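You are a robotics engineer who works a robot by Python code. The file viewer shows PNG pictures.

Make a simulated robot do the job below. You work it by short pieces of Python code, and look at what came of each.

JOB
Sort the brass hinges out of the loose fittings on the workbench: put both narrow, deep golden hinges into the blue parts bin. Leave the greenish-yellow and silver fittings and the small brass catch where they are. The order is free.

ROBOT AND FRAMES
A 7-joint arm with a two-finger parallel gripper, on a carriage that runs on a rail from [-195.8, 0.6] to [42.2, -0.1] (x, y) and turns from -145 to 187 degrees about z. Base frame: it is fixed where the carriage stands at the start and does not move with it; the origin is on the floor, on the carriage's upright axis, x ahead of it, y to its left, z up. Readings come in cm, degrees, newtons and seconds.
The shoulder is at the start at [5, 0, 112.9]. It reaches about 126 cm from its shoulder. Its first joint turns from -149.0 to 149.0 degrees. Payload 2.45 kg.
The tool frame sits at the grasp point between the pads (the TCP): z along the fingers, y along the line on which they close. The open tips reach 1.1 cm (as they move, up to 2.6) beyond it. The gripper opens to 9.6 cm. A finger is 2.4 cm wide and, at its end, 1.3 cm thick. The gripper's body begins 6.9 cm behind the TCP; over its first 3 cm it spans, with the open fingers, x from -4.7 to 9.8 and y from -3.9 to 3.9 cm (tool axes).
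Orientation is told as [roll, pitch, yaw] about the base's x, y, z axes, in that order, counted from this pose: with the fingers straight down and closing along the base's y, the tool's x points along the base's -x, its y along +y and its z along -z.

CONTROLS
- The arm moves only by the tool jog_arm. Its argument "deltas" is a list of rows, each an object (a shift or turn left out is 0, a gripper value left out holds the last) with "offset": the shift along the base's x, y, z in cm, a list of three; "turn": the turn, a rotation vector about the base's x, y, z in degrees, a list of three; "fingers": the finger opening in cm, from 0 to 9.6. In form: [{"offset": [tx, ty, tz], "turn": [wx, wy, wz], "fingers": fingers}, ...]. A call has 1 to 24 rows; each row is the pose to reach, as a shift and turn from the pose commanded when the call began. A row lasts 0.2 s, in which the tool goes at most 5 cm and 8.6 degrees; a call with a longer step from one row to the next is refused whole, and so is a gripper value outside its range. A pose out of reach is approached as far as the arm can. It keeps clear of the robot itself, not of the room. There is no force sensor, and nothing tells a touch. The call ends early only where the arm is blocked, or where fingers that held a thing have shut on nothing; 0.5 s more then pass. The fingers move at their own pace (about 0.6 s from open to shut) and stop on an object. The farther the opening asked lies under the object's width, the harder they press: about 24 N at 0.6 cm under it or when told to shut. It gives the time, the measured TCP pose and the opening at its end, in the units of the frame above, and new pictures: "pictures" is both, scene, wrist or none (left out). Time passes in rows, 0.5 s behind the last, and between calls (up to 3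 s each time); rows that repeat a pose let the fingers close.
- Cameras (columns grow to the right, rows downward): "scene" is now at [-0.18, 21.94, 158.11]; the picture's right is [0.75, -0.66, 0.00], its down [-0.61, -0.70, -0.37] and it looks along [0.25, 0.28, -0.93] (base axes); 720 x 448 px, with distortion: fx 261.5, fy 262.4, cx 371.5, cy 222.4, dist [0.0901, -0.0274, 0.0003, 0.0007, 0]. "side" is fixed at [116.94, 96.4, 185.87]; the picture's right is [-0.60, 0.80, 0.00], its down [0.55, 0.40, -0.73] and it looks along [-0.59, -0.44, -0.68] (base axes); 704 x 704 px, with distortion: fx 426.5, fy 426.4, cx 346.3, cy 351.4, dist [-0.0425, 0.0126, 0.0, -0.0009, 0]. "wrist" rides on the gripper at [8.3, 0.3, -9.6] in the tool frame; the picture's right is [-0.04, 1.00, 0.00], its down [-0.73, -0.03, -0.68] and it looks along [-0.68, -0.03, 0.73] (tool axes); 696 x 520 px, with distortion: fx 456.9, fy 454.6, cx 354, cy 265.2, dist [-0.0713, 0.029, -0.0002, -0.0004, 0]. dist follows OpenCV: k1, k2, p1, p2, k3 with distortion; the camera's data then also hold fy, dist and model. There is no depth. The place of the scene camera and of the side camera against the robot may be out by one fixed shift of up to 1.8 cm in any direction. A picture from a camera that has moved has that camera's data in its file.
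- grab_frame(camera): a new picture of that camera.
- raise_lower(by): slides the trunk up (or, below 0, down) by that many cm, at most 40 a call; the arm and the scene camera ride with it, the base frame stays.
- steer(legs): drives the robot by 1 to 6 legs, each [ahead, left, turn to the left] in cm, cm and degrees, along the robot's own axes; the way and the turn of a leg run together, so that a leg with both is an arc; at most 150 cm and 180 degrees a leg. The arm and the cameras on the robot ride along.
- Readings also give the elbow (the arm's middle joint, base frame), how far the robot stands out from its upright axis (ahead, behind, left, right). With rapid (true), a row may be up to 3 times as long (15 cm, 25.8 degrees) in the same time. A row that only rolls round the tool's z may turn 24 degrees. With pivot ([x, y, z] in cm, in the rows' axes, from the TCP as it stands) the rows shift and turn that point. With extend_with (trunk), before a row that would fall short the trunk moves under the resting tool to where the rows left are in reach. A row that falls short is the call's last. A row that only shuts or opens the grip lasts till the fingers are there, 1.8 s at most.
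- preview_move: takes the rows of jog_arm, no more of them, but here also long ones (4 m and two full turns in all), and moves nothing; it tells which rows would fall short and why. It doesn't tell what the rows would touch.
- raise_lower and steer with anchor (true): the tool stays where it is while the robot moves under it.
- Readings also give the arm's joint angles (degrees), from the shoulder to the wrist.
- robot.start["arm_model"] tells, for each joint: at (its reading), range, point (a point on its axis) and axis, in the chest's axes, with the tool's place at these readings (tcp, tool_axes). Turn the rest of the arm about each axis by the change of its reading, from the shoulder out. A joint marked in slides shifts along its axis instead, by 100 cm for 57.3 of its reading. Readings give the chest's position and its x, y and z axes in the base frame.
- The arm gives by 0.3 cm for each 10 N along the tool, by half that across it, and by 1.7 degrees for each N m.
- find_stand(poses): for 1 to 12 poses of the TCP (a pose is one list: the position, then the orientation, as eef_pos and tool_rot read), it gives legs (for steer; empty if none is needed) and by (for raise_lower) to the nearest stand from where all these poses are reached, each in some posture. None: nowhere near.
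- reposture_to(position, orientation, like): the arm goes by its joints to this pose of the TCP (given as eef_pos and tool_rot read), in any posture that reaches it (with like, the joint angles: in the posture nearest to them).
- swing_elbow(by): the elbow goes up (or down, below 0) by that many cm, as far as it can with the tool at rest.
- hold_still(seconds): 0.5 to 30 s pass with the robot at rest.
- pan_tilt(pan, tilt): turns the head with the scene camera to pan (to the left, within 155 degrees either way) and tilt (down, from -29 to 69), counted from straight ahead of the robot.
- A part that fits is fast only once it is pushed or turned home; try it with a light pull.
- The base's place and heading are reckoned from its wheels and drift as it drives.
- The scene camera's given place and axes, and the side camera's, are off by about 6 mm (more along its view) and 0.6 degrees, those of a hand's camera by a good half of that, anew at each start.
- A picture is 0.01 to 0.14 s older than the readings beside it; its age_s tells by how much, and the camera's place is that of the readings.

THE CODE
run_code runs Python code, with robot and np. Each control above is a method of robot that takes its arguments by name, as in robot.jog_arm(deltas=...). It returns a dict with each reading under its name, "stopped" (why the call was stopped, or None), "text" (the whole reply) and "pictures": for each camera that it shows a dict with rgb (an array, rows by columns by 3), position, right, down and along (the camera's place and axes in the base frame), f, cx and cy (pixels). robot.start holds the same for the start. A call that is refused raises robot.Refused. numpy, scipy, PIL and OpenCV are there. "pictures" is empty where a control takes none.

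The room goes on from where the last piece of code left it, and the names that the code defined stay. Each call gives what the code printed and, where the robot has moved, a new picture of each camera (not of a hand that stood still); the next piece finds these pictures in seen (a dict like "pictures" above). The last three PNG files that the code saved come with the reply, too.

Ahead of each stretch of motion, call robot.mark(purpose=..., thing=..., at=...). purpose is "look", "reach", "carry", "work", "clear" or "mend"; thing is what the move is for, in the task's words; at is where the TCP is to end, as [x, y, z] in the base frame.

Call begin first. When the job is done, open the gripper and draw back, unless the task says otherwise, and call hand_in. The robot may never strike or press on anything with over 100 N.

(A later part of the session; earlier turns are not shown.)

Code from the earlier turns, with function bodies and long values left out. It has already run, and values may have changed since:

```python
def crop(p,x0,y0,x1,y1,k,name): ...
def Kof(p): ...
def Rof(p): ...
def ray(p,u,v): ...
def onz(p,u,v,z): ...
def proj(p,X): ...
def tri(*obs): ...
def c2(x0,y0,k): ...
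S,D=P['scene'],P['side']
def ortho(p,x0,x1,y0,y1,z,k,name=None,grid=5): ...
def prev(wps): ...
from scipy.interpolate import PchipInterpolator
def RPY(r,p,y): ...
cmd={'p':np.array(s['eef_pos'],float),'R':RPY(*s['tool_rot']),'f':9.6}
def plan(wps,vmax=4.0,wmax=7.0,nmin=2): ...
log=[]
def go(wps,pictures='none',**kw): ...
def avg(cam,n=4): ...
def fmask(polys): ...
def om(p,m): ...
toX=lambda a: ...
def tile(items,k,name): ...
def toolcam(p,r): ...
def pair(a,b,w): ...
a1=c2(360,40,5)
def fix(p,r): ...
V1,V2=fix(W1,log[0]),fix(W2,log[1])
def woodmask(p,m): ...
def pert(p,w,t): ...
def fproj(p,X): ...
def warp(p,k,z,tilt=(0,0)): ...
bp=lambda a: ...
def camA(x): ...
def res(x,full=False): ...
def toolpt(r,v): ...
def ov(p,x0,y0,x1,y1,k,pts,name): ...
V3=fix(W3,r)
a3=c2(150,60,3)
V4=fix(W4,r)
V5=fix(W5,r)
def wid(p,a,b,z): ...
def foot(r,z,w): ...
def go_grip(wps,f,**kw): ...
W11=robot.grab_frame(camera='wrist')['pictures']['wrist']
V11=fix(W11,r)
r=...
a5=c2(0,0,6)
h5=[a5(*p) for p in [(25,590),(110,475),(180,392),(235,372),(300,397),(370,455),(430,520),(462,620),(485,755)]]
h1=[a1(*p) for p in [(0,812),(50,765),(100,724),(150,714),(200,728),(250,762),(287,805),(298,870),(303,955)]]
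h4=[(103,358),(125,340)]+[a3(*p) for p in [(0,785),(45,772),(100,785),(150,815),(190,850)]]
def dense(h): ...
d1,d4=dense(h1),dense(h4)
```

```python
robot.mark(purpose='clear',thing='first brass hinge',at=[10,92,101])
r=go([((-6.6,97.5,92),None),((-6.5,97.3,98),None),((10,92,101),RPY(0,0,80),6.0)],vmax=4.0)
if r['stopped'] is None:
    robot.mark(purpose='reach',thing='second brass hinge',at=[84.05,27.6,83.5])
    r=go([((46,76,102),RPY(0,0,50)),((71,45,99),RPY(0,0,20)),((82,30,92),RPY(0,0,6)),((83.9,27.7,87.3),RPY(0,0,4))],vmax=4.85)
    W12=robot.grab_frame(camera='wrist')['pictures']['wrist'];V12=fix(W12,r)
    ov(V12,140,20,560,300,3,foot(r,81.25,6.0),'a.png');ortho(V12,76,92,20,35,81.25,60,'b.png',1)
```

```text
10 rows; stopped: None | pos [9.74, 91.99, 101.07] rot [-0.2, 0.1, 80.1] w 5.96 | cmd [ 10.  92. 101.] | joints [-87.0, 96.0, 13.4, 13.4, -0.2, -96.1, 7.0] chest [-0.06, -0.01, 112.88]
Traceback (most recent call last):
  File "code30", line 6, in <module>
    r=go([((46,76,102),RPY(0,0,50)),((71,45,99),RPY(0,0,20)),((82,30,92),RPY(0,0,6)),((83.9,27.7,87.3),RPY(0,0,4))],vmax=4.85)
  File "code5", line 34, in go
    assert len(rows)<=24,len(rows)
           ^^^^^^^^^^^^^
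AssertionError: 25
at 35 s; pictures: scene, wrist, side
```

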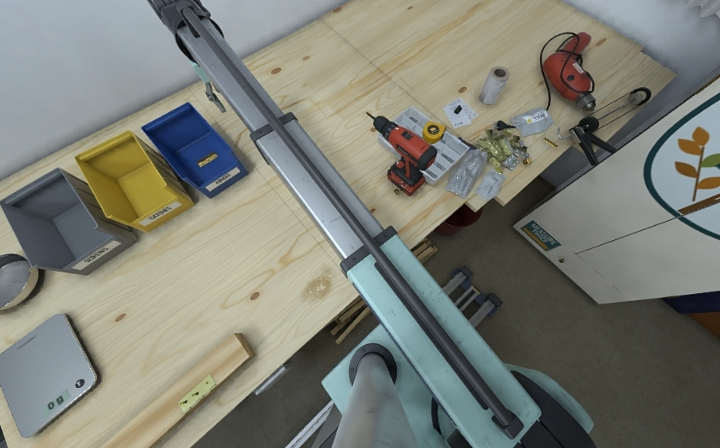

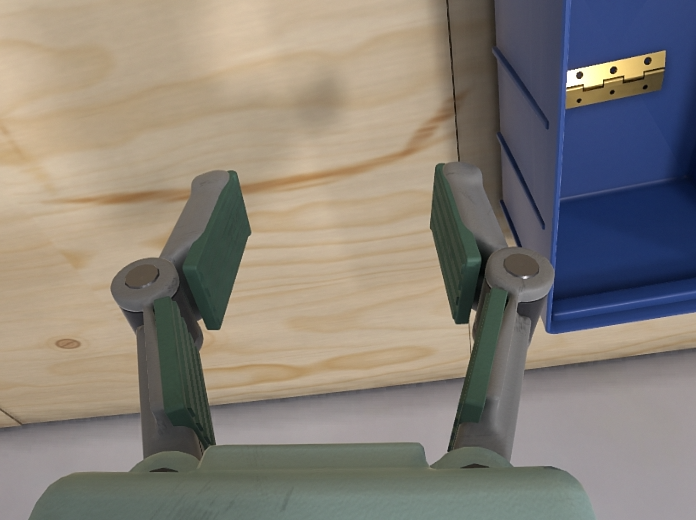

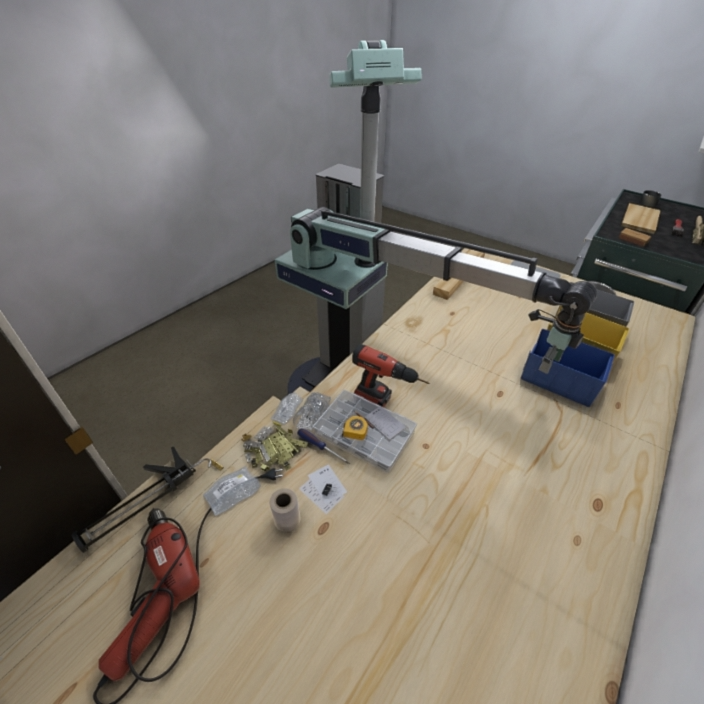

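```python
robot.mark(purpose='reach',thing='second brass hinge',at=[84.05,27.6,83.5])
for wp in ([((45,75,102),RPY(0,0,50)),((70,46,98),RPY(0,0,20)),((83.7,27.8,87.8),RPY(0,0,4))],[((44,74.5,102),RPY(0,0,50)),((70,46,97),RPY(0,0,20)),((83,28.3,88.5),RPY(0,0,4))]):
    if len(plan(wp,vmax=4.9)[0])<=24: break
r=go(wp,vmax=4.9)
W12=robot.grab_frame(camera='wrist')['pictures']['wrist'];V12=fix(W12,r)
ov(V12,140,20,560,300,3,foot(r,81.25,6.0),'a.png');ortho(V12,76,92,20,35,81.25,60,'b.png',1);
```

```text
24 rows; stopped: None | pos [83.71, 27.55, 87.59] rot [0.0, 0.1, 4.0] w 5.96 | cmd [83.7 27.8 87.8] | joints [-19.3, 87.5, 10.7, 10.7, 0.1, -87.5, 15.3] chest [-0.06, -0.0, 112.88]
at 40 s; pictures: scene, wrist, side, a.png, b.png
```

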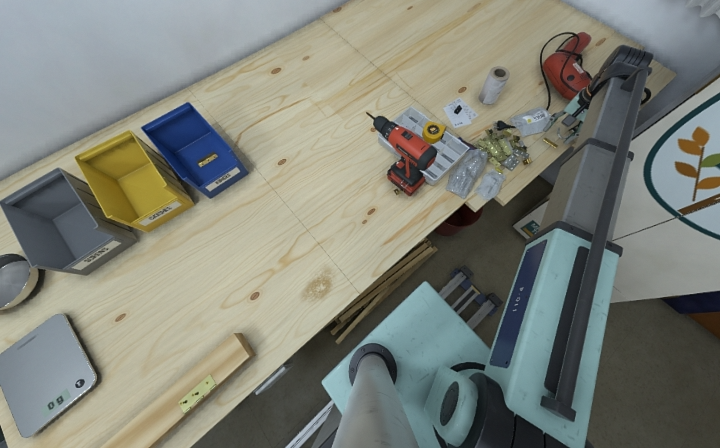

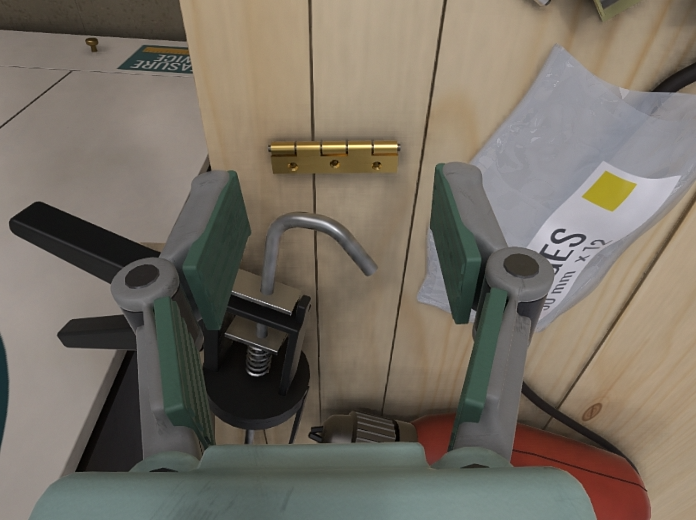

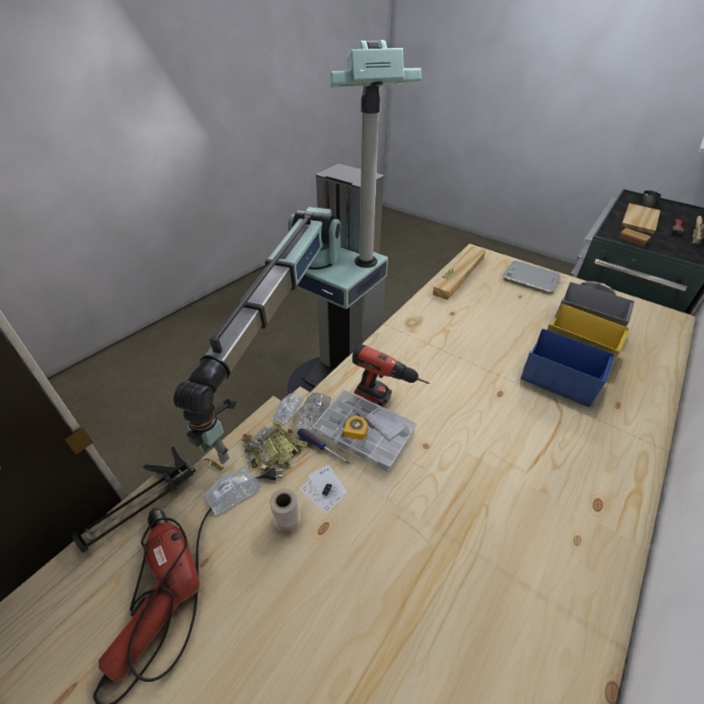

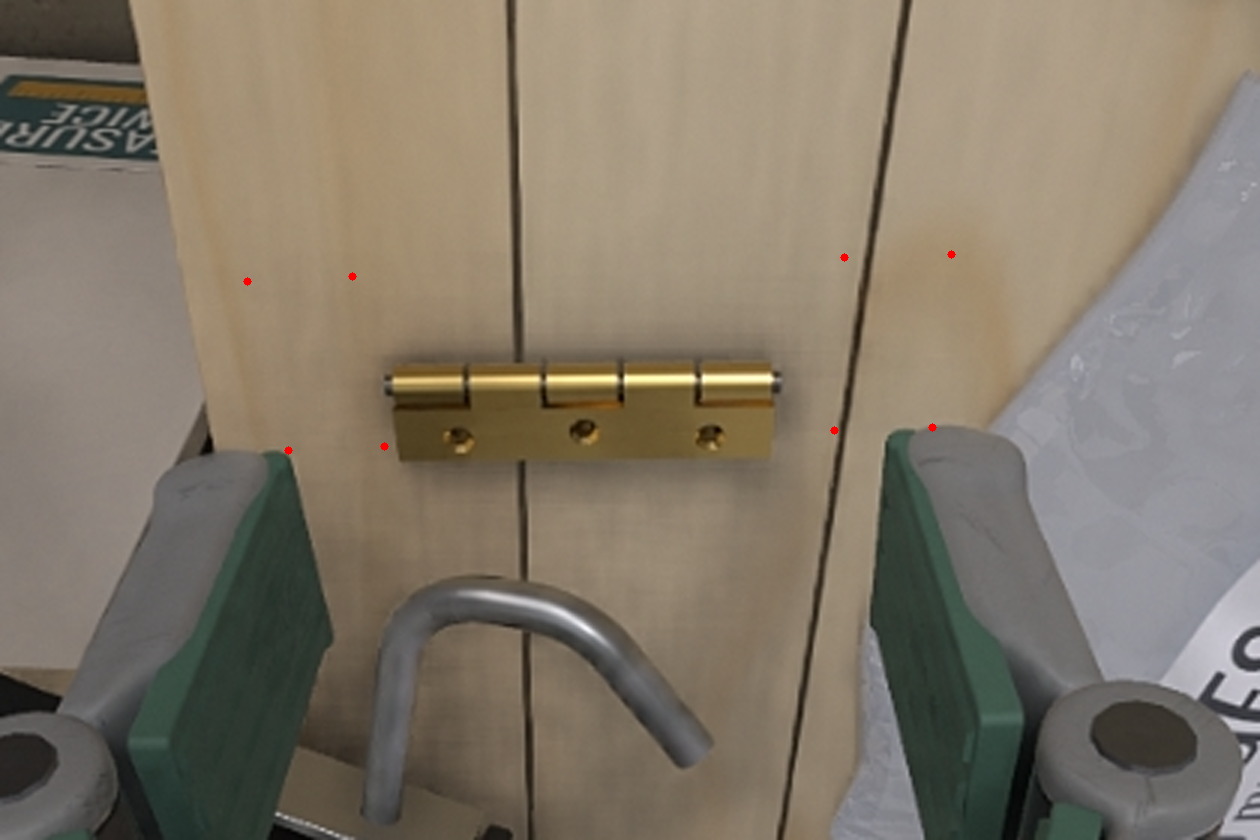

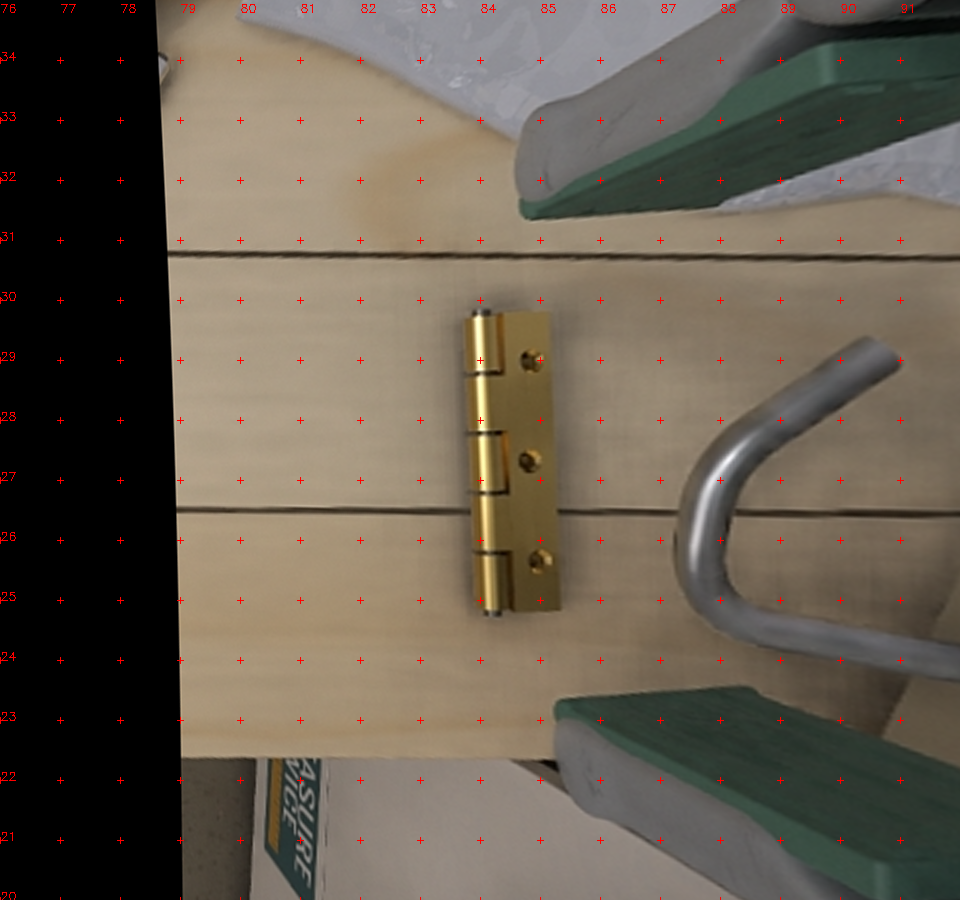

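```python
robot.mark(purpose='reach',thing='second brass hinge',at=[84.2,27.35,83.45])
r=go([((84.2,27.4,86.3),RPY(0,0,2.1)),((84.2,27.4,83.47),None)],vmax=1.5)
W13=robot.grab_frame(camera='wrist')['pictures']['wrist']
if r['stopped'] is None and r['eef_pos'][2]<83.55:
    r=robot.jog_arm(deltas=[{'fingers':4.7}]);cmd['f']=4.7;log.append(r);print(r['eef_pos'],r['tool_rot'],r['width'])
W14=robot.grab_frame(camera='wrist')['pictures']['wrist']
crop(W13,140,100,560,380,3,'a.png');crop(W14,140,100,560,380,3,'b.png')
```

```text
5 rows; stopped: None | pos [84.15, 27.37, 83.37] rot [0.0, 0.0, 2.1] w 5.96 | cmd [84.2  27.4  83.47] | joints [-19.1, 84.6, 10.9, 10.9, 0.0, -84.7, 17.0] chest [-0.06, -0.01, 112.88]
[84.13, 27.35, 83.41] [0.0, 0.0, 2.1] 5.01
at 43 s; pictures: scene, wrist, side, a.png, b.png
```

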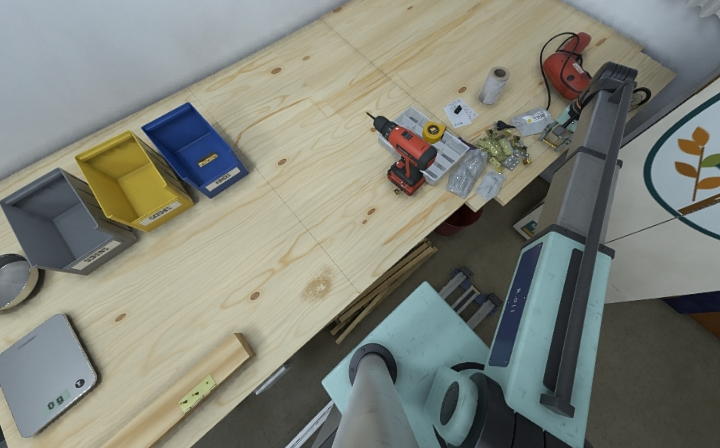

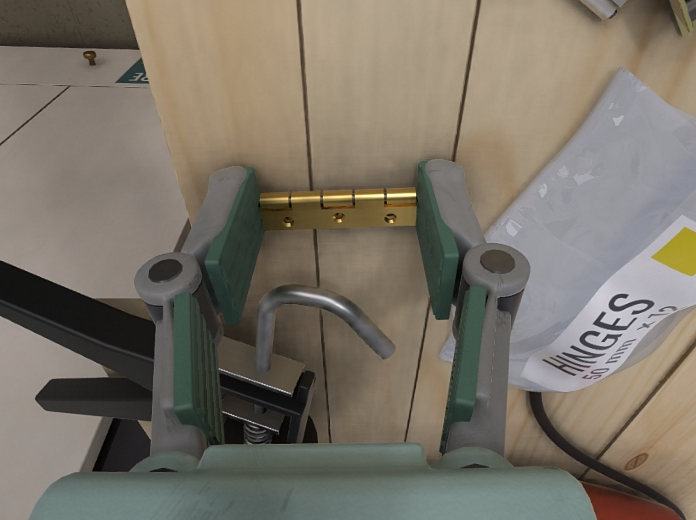

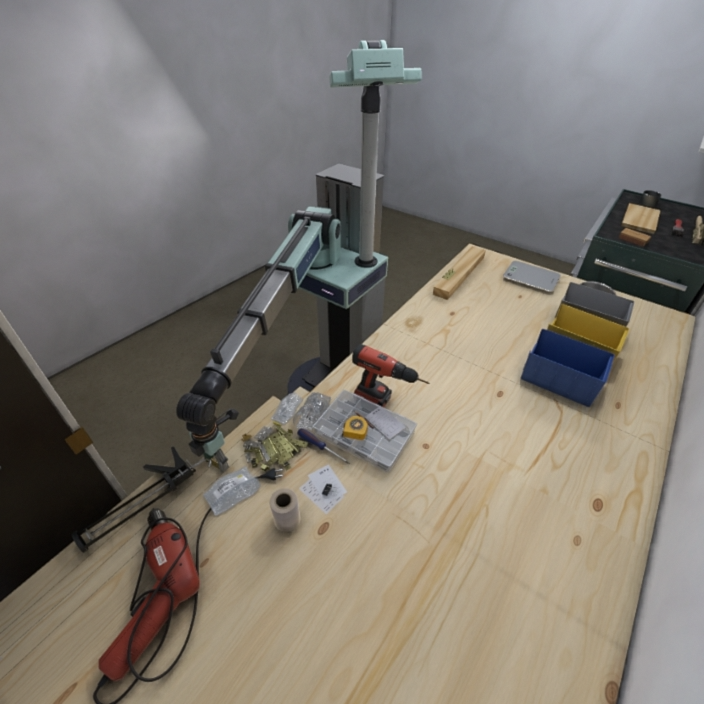

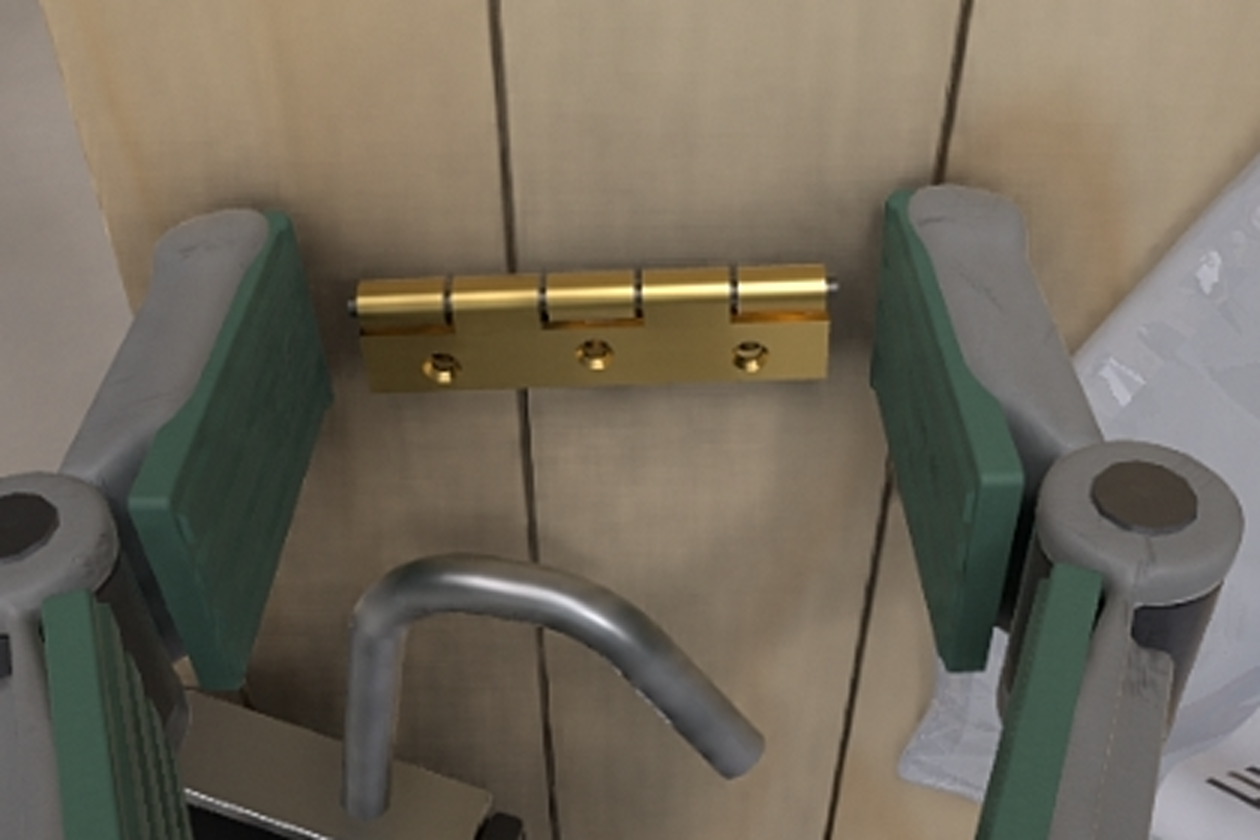

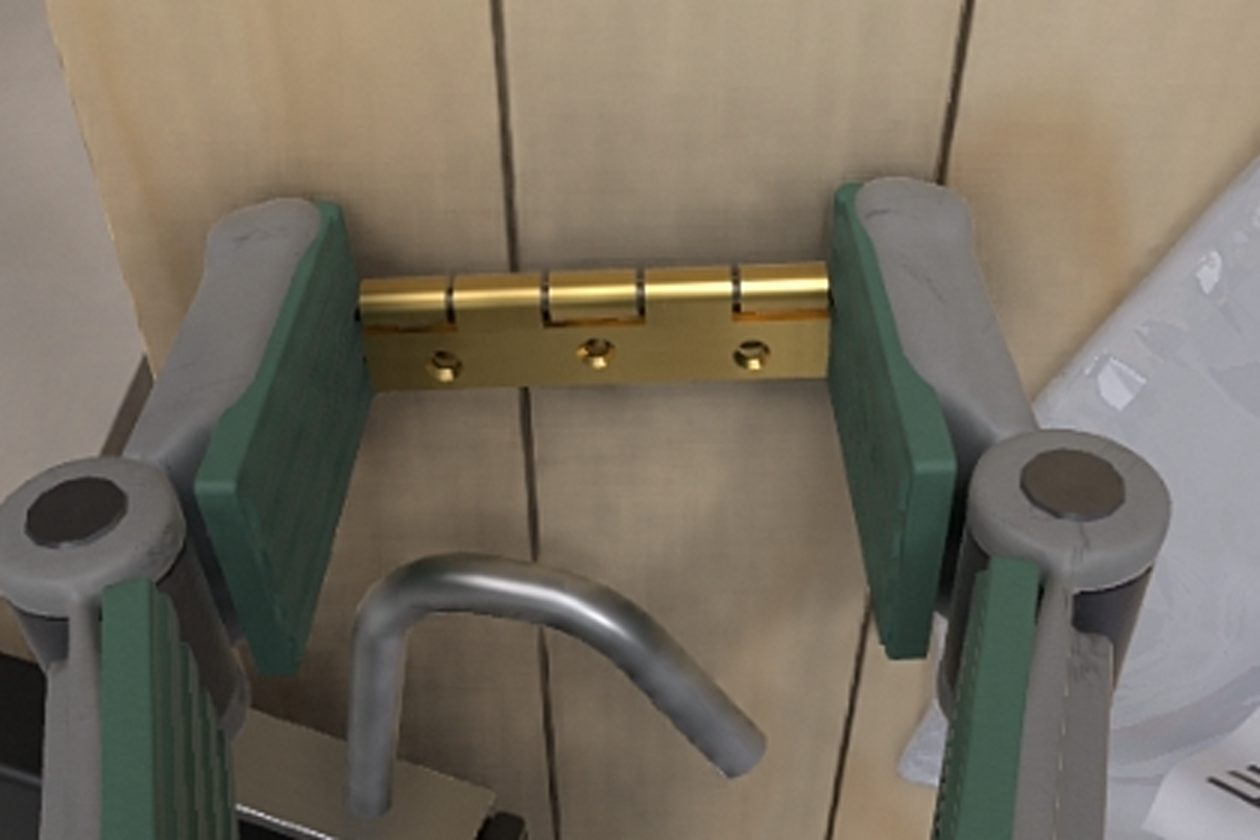

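```python
robot.mark(purpose='carry',thing='second brass hinge',at=[-6.5,94,84.1])
r=go([((84.1,27.4,84.2),None),((82.4,27.9,86.6),None)],vmax=1.5)
W15=robot.grab_frame(camera='wrist')['pictures']['wrist']
crop(W15,140,100,560,380,3,'a.png')
```

```text
5 rows; stopped: None | pos [82.26, 27.87, 86.56] rot [0.0, 0.0, 2.1] w 5.01 | cmd [82.4 27.9 86.6] | joints [-19.8, 86.7, 10.4, 10.4, 0.0, -86.8, 17.7] chest [-0.06, -0.01, 112.88]
at 44 s; pictures: scene, wrist, side, a.png
```

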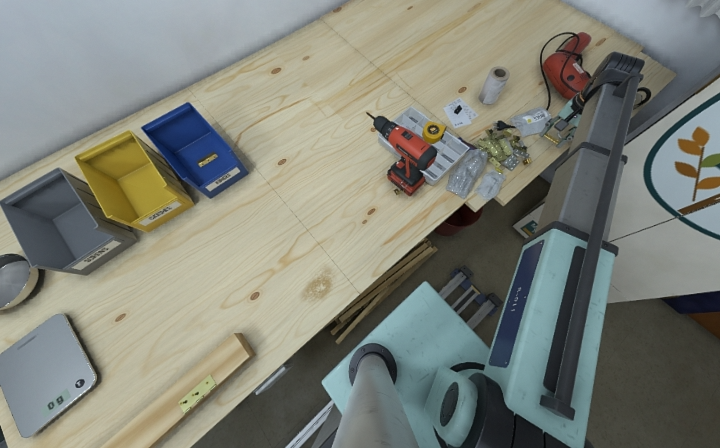

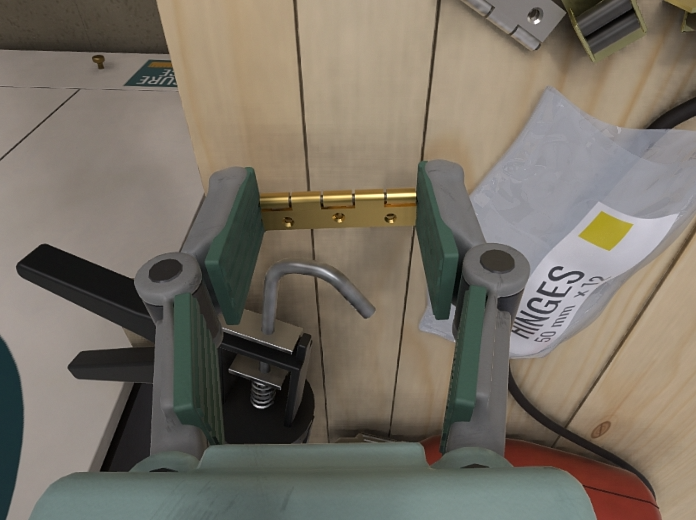

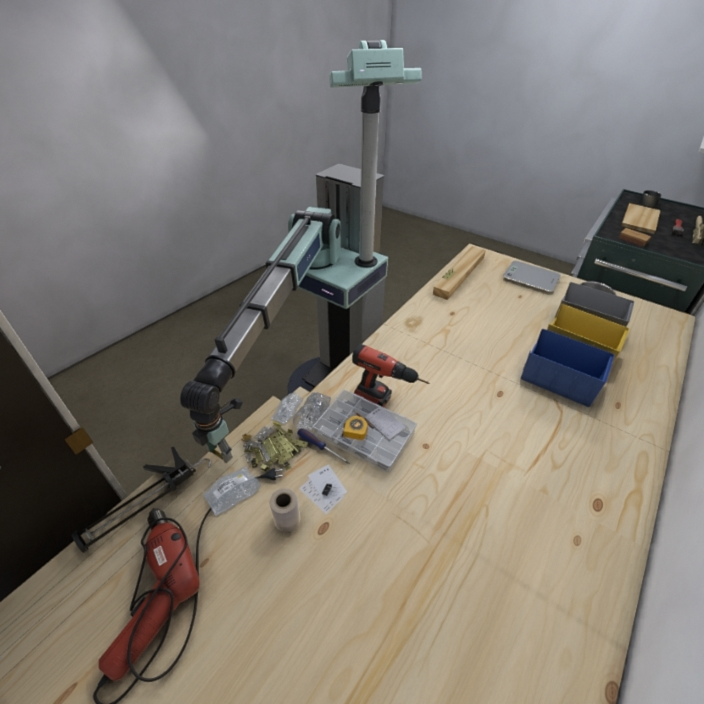

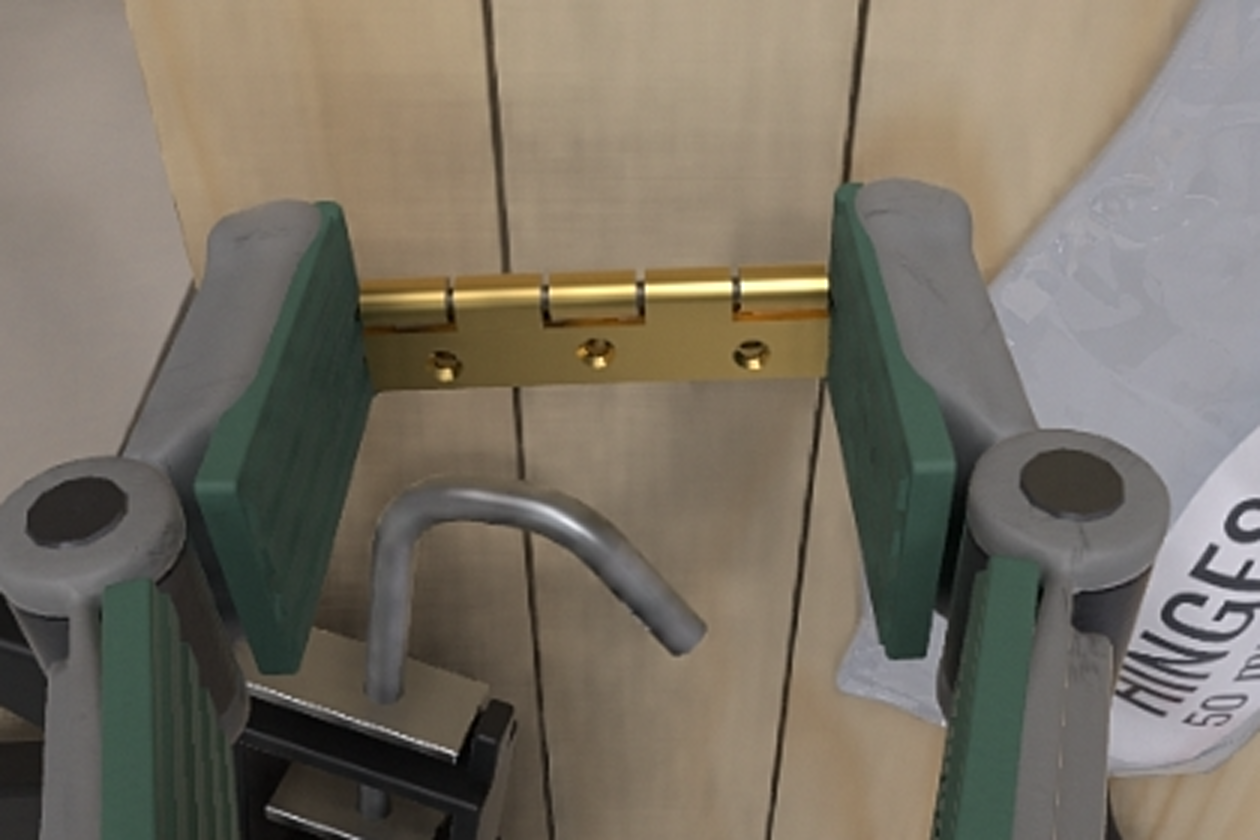

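```python
robot.mark(purpose='carry',thing='second brass hinge',at=[-6.5,94,84.0])
wp=[((78,38,93),RPY(0,0,10)),((66,58,97.5),RPY(0,0,30)),((47,77,100),RPY(0,0,53)),((20,89,100.5),RPY(0,0,76))]
v=next(v for v in (4.3,4.45,4.6,4.8) if len(plan(wp,vmax=v)[0])<=24)
r=go(wp,vmax=v)
if r['stopped'] is None and r['width']>4.9:
    r=go([((-4.5,93.8,100),RPY(0,0,91.8)),((-6.5,94,97.3),None),((-6.5,94,84.0),None)],vmax=3.2)
```

```text
24 rows; stopped: None | pos [20.15, 88.96, 100.68] rot [0.1, -0.2, 76.0] w 5.01 | cmd [ 20.   89.  100.5] | joints [-80.4, 95.9, 12.8, 12.8, 0.0, -95.8, 4.4] chest [-0.06, -0.01, 112.88]
16 rows; stopped: None | pos [-6.49, 93.98, 84.08] rot [-0.3, 0.1, 91.5] w 5.01 | cmd [-6.5 94.  84. ] | joints [-97.0, 85.6, 14.0, 14.0, -0.1, -85.7, 5.6] chest [-0.06, -0.01, 112.88]
at 53 s; pictures: scene, wrist, side
```

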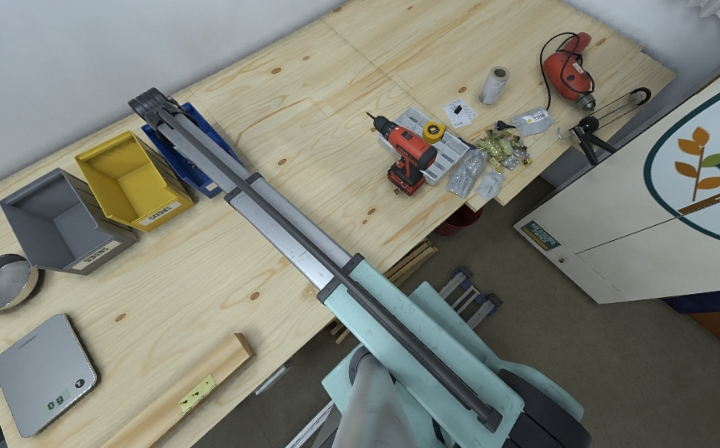

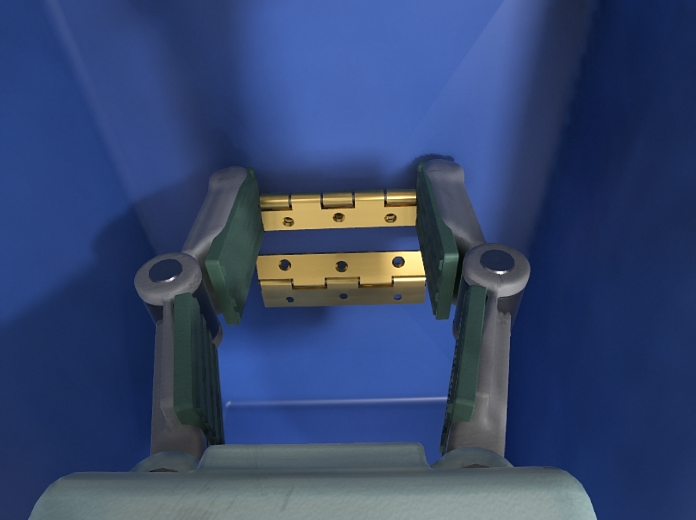

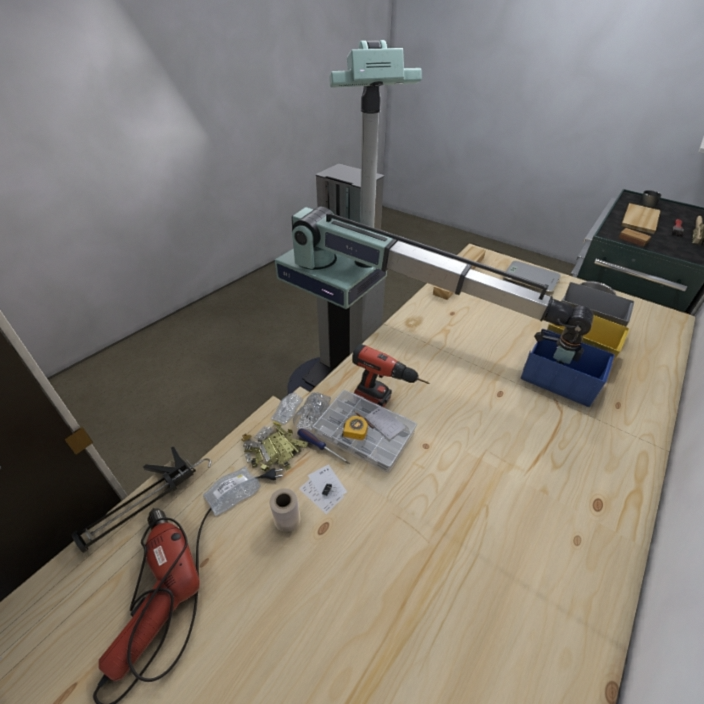

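```python
robot.mark(purpose='clear',thing='second brass hinge',at=[5,88,106])
rows,end=plan([((-6.5,94,93),None,6.5),((-6.3,93.8,99),None,6.5),((5,88,106),None,9.6)],vmax=3.8)
r=robot.jog_arm(deltas=[{'fingers':6.5}]+rows);cmd['p'],cmd['R'],cmd['f']=end
print(r['stopped'],r['eef_pos'],r['width'])
S9,D9=avg('scene',5),avg('side',5)
tile([(S,430,60,170,150),(S9,430,60,170,150)],5,'a.png')
tile([(D,170,380,190,160),(D9,170,380,190,160)],4.5,'b.png')
tile([(S,130,90,130,120),(S9,130,90,130,120)],6,'c.png')
```

```text
None [4.84, 87.83, 105.93] 9.56
at 56 s; pictures: scene, wrist, side, a.png, b.png, c.png
```

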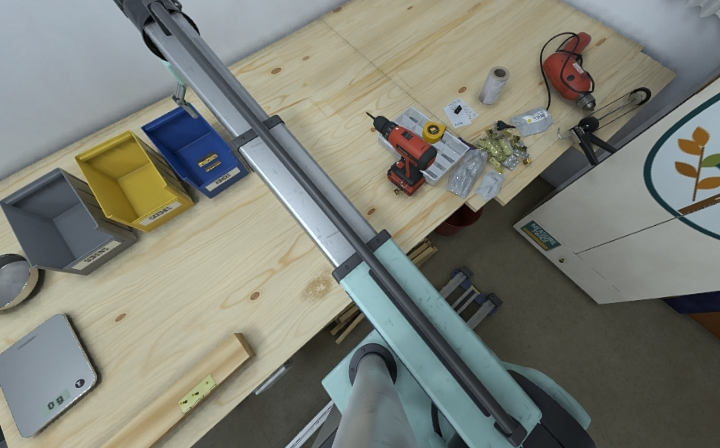

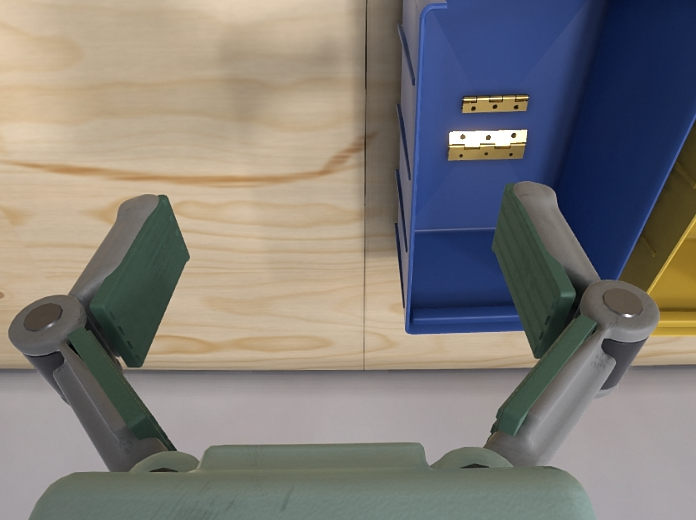

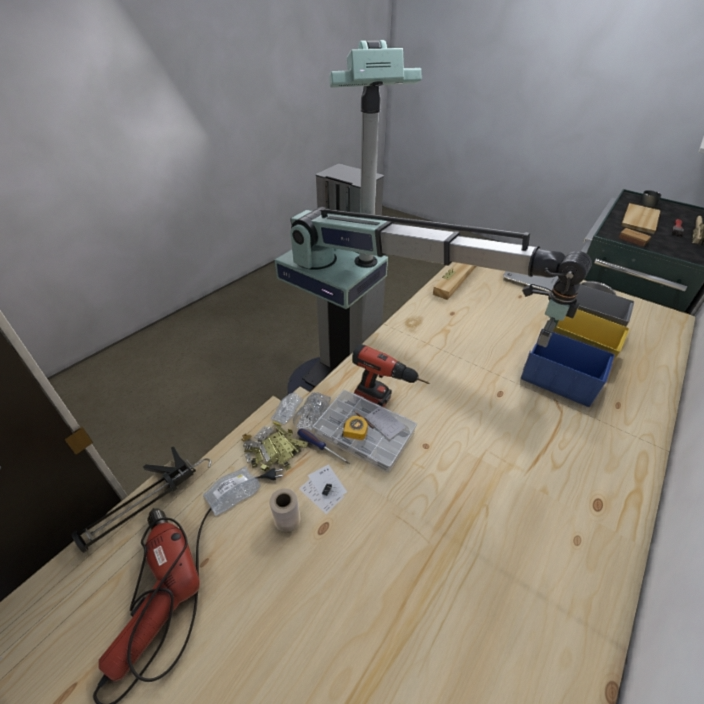

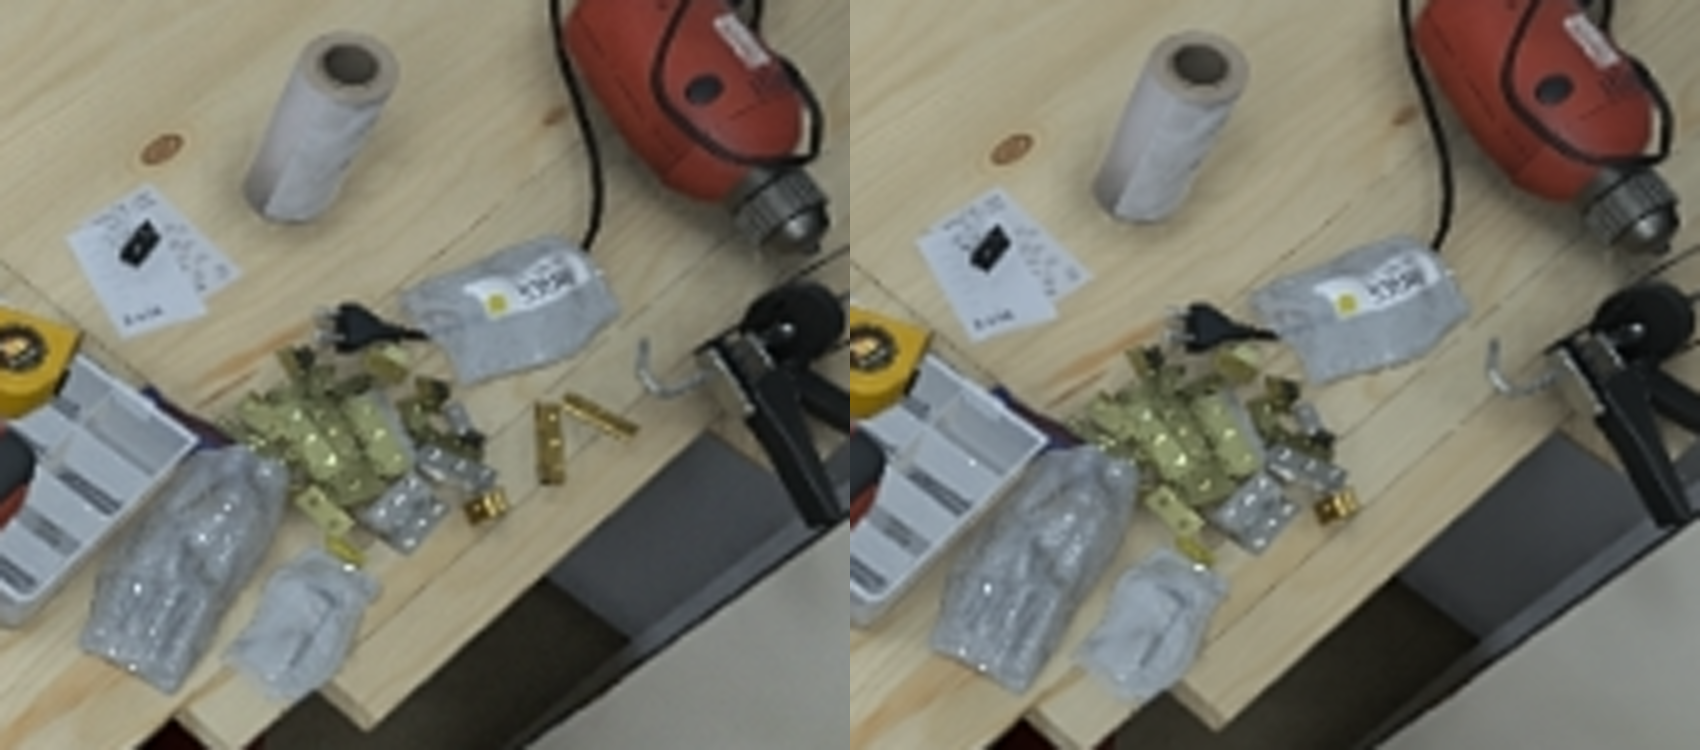

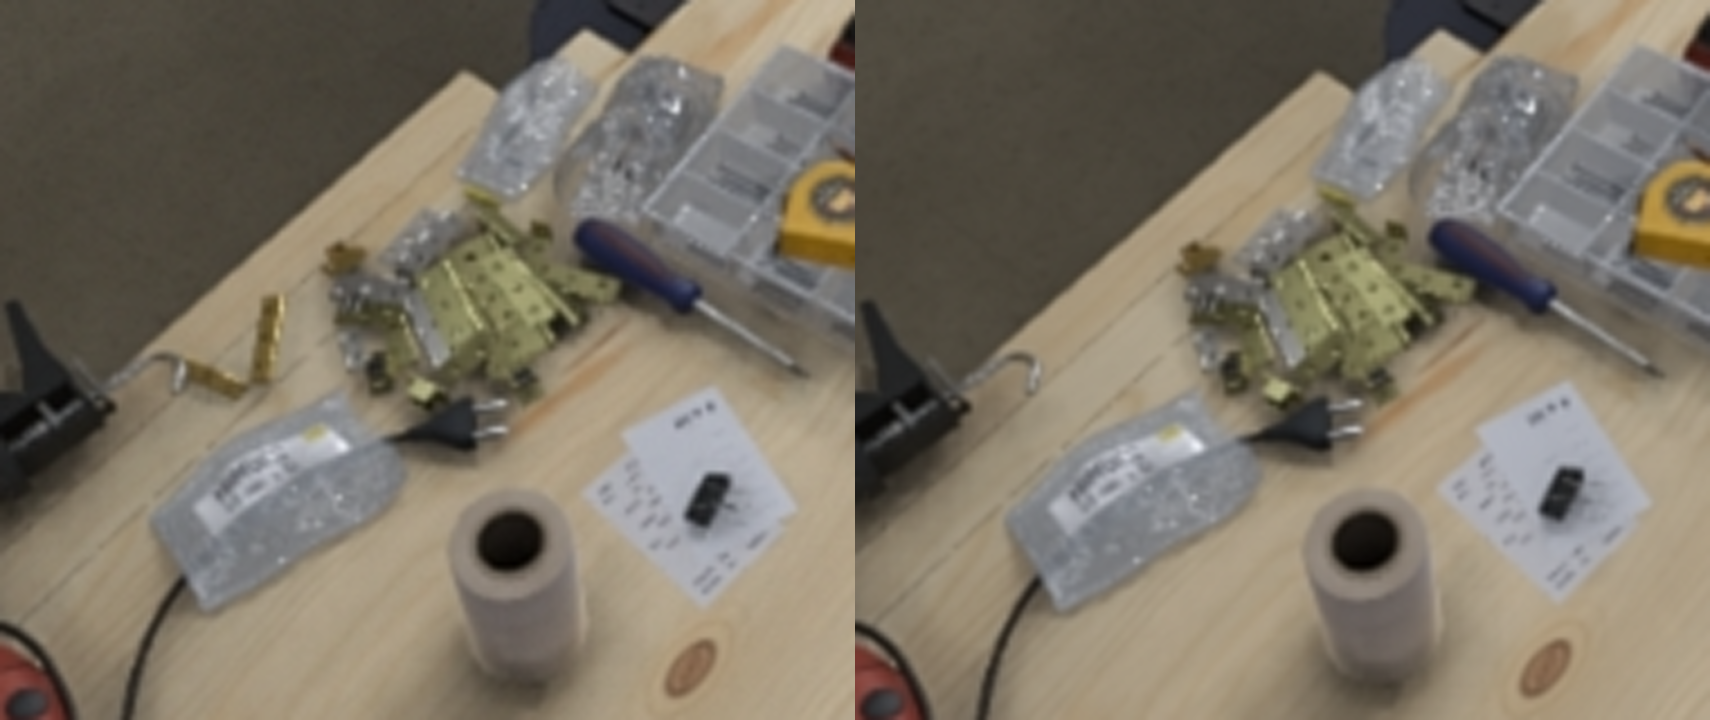

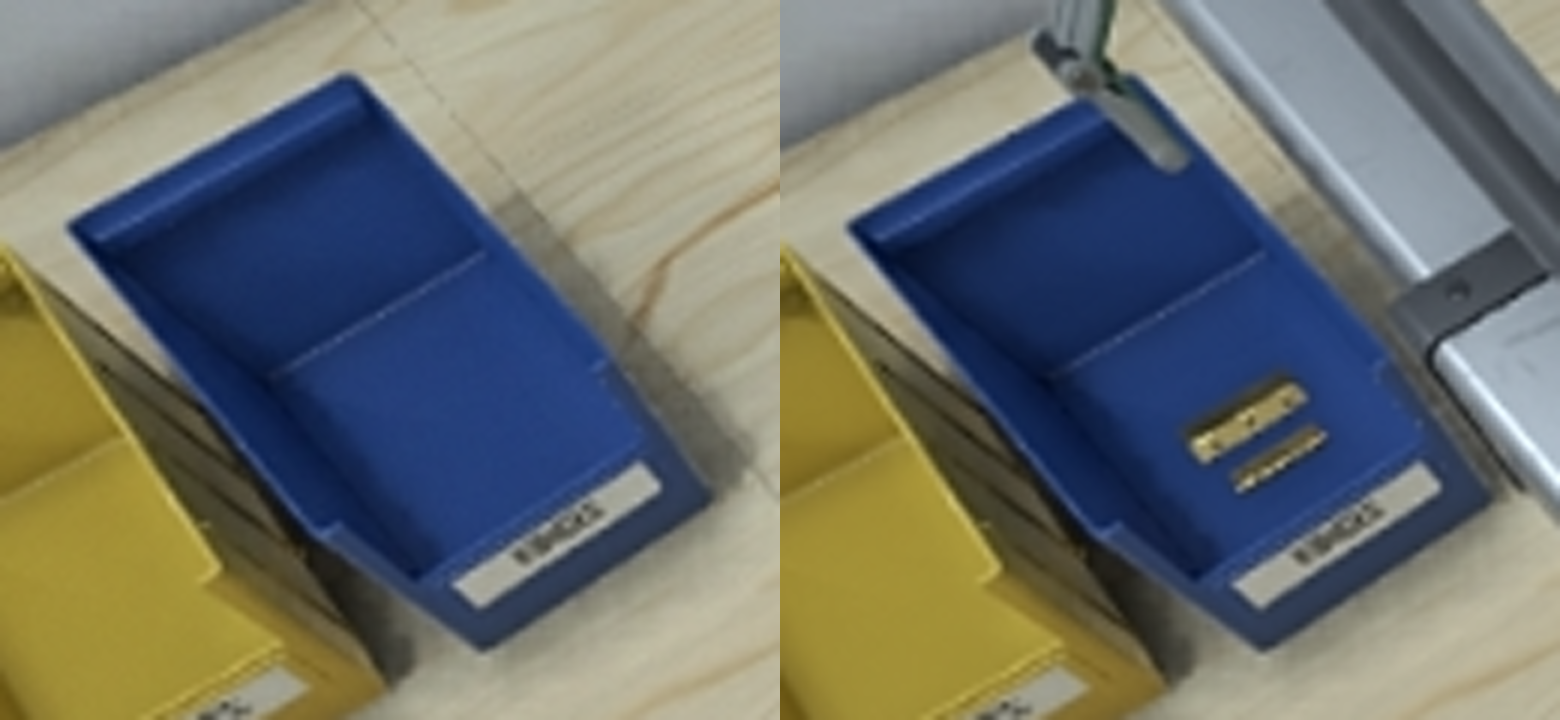

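Request:
hand_in()

```text
Handed in.
```

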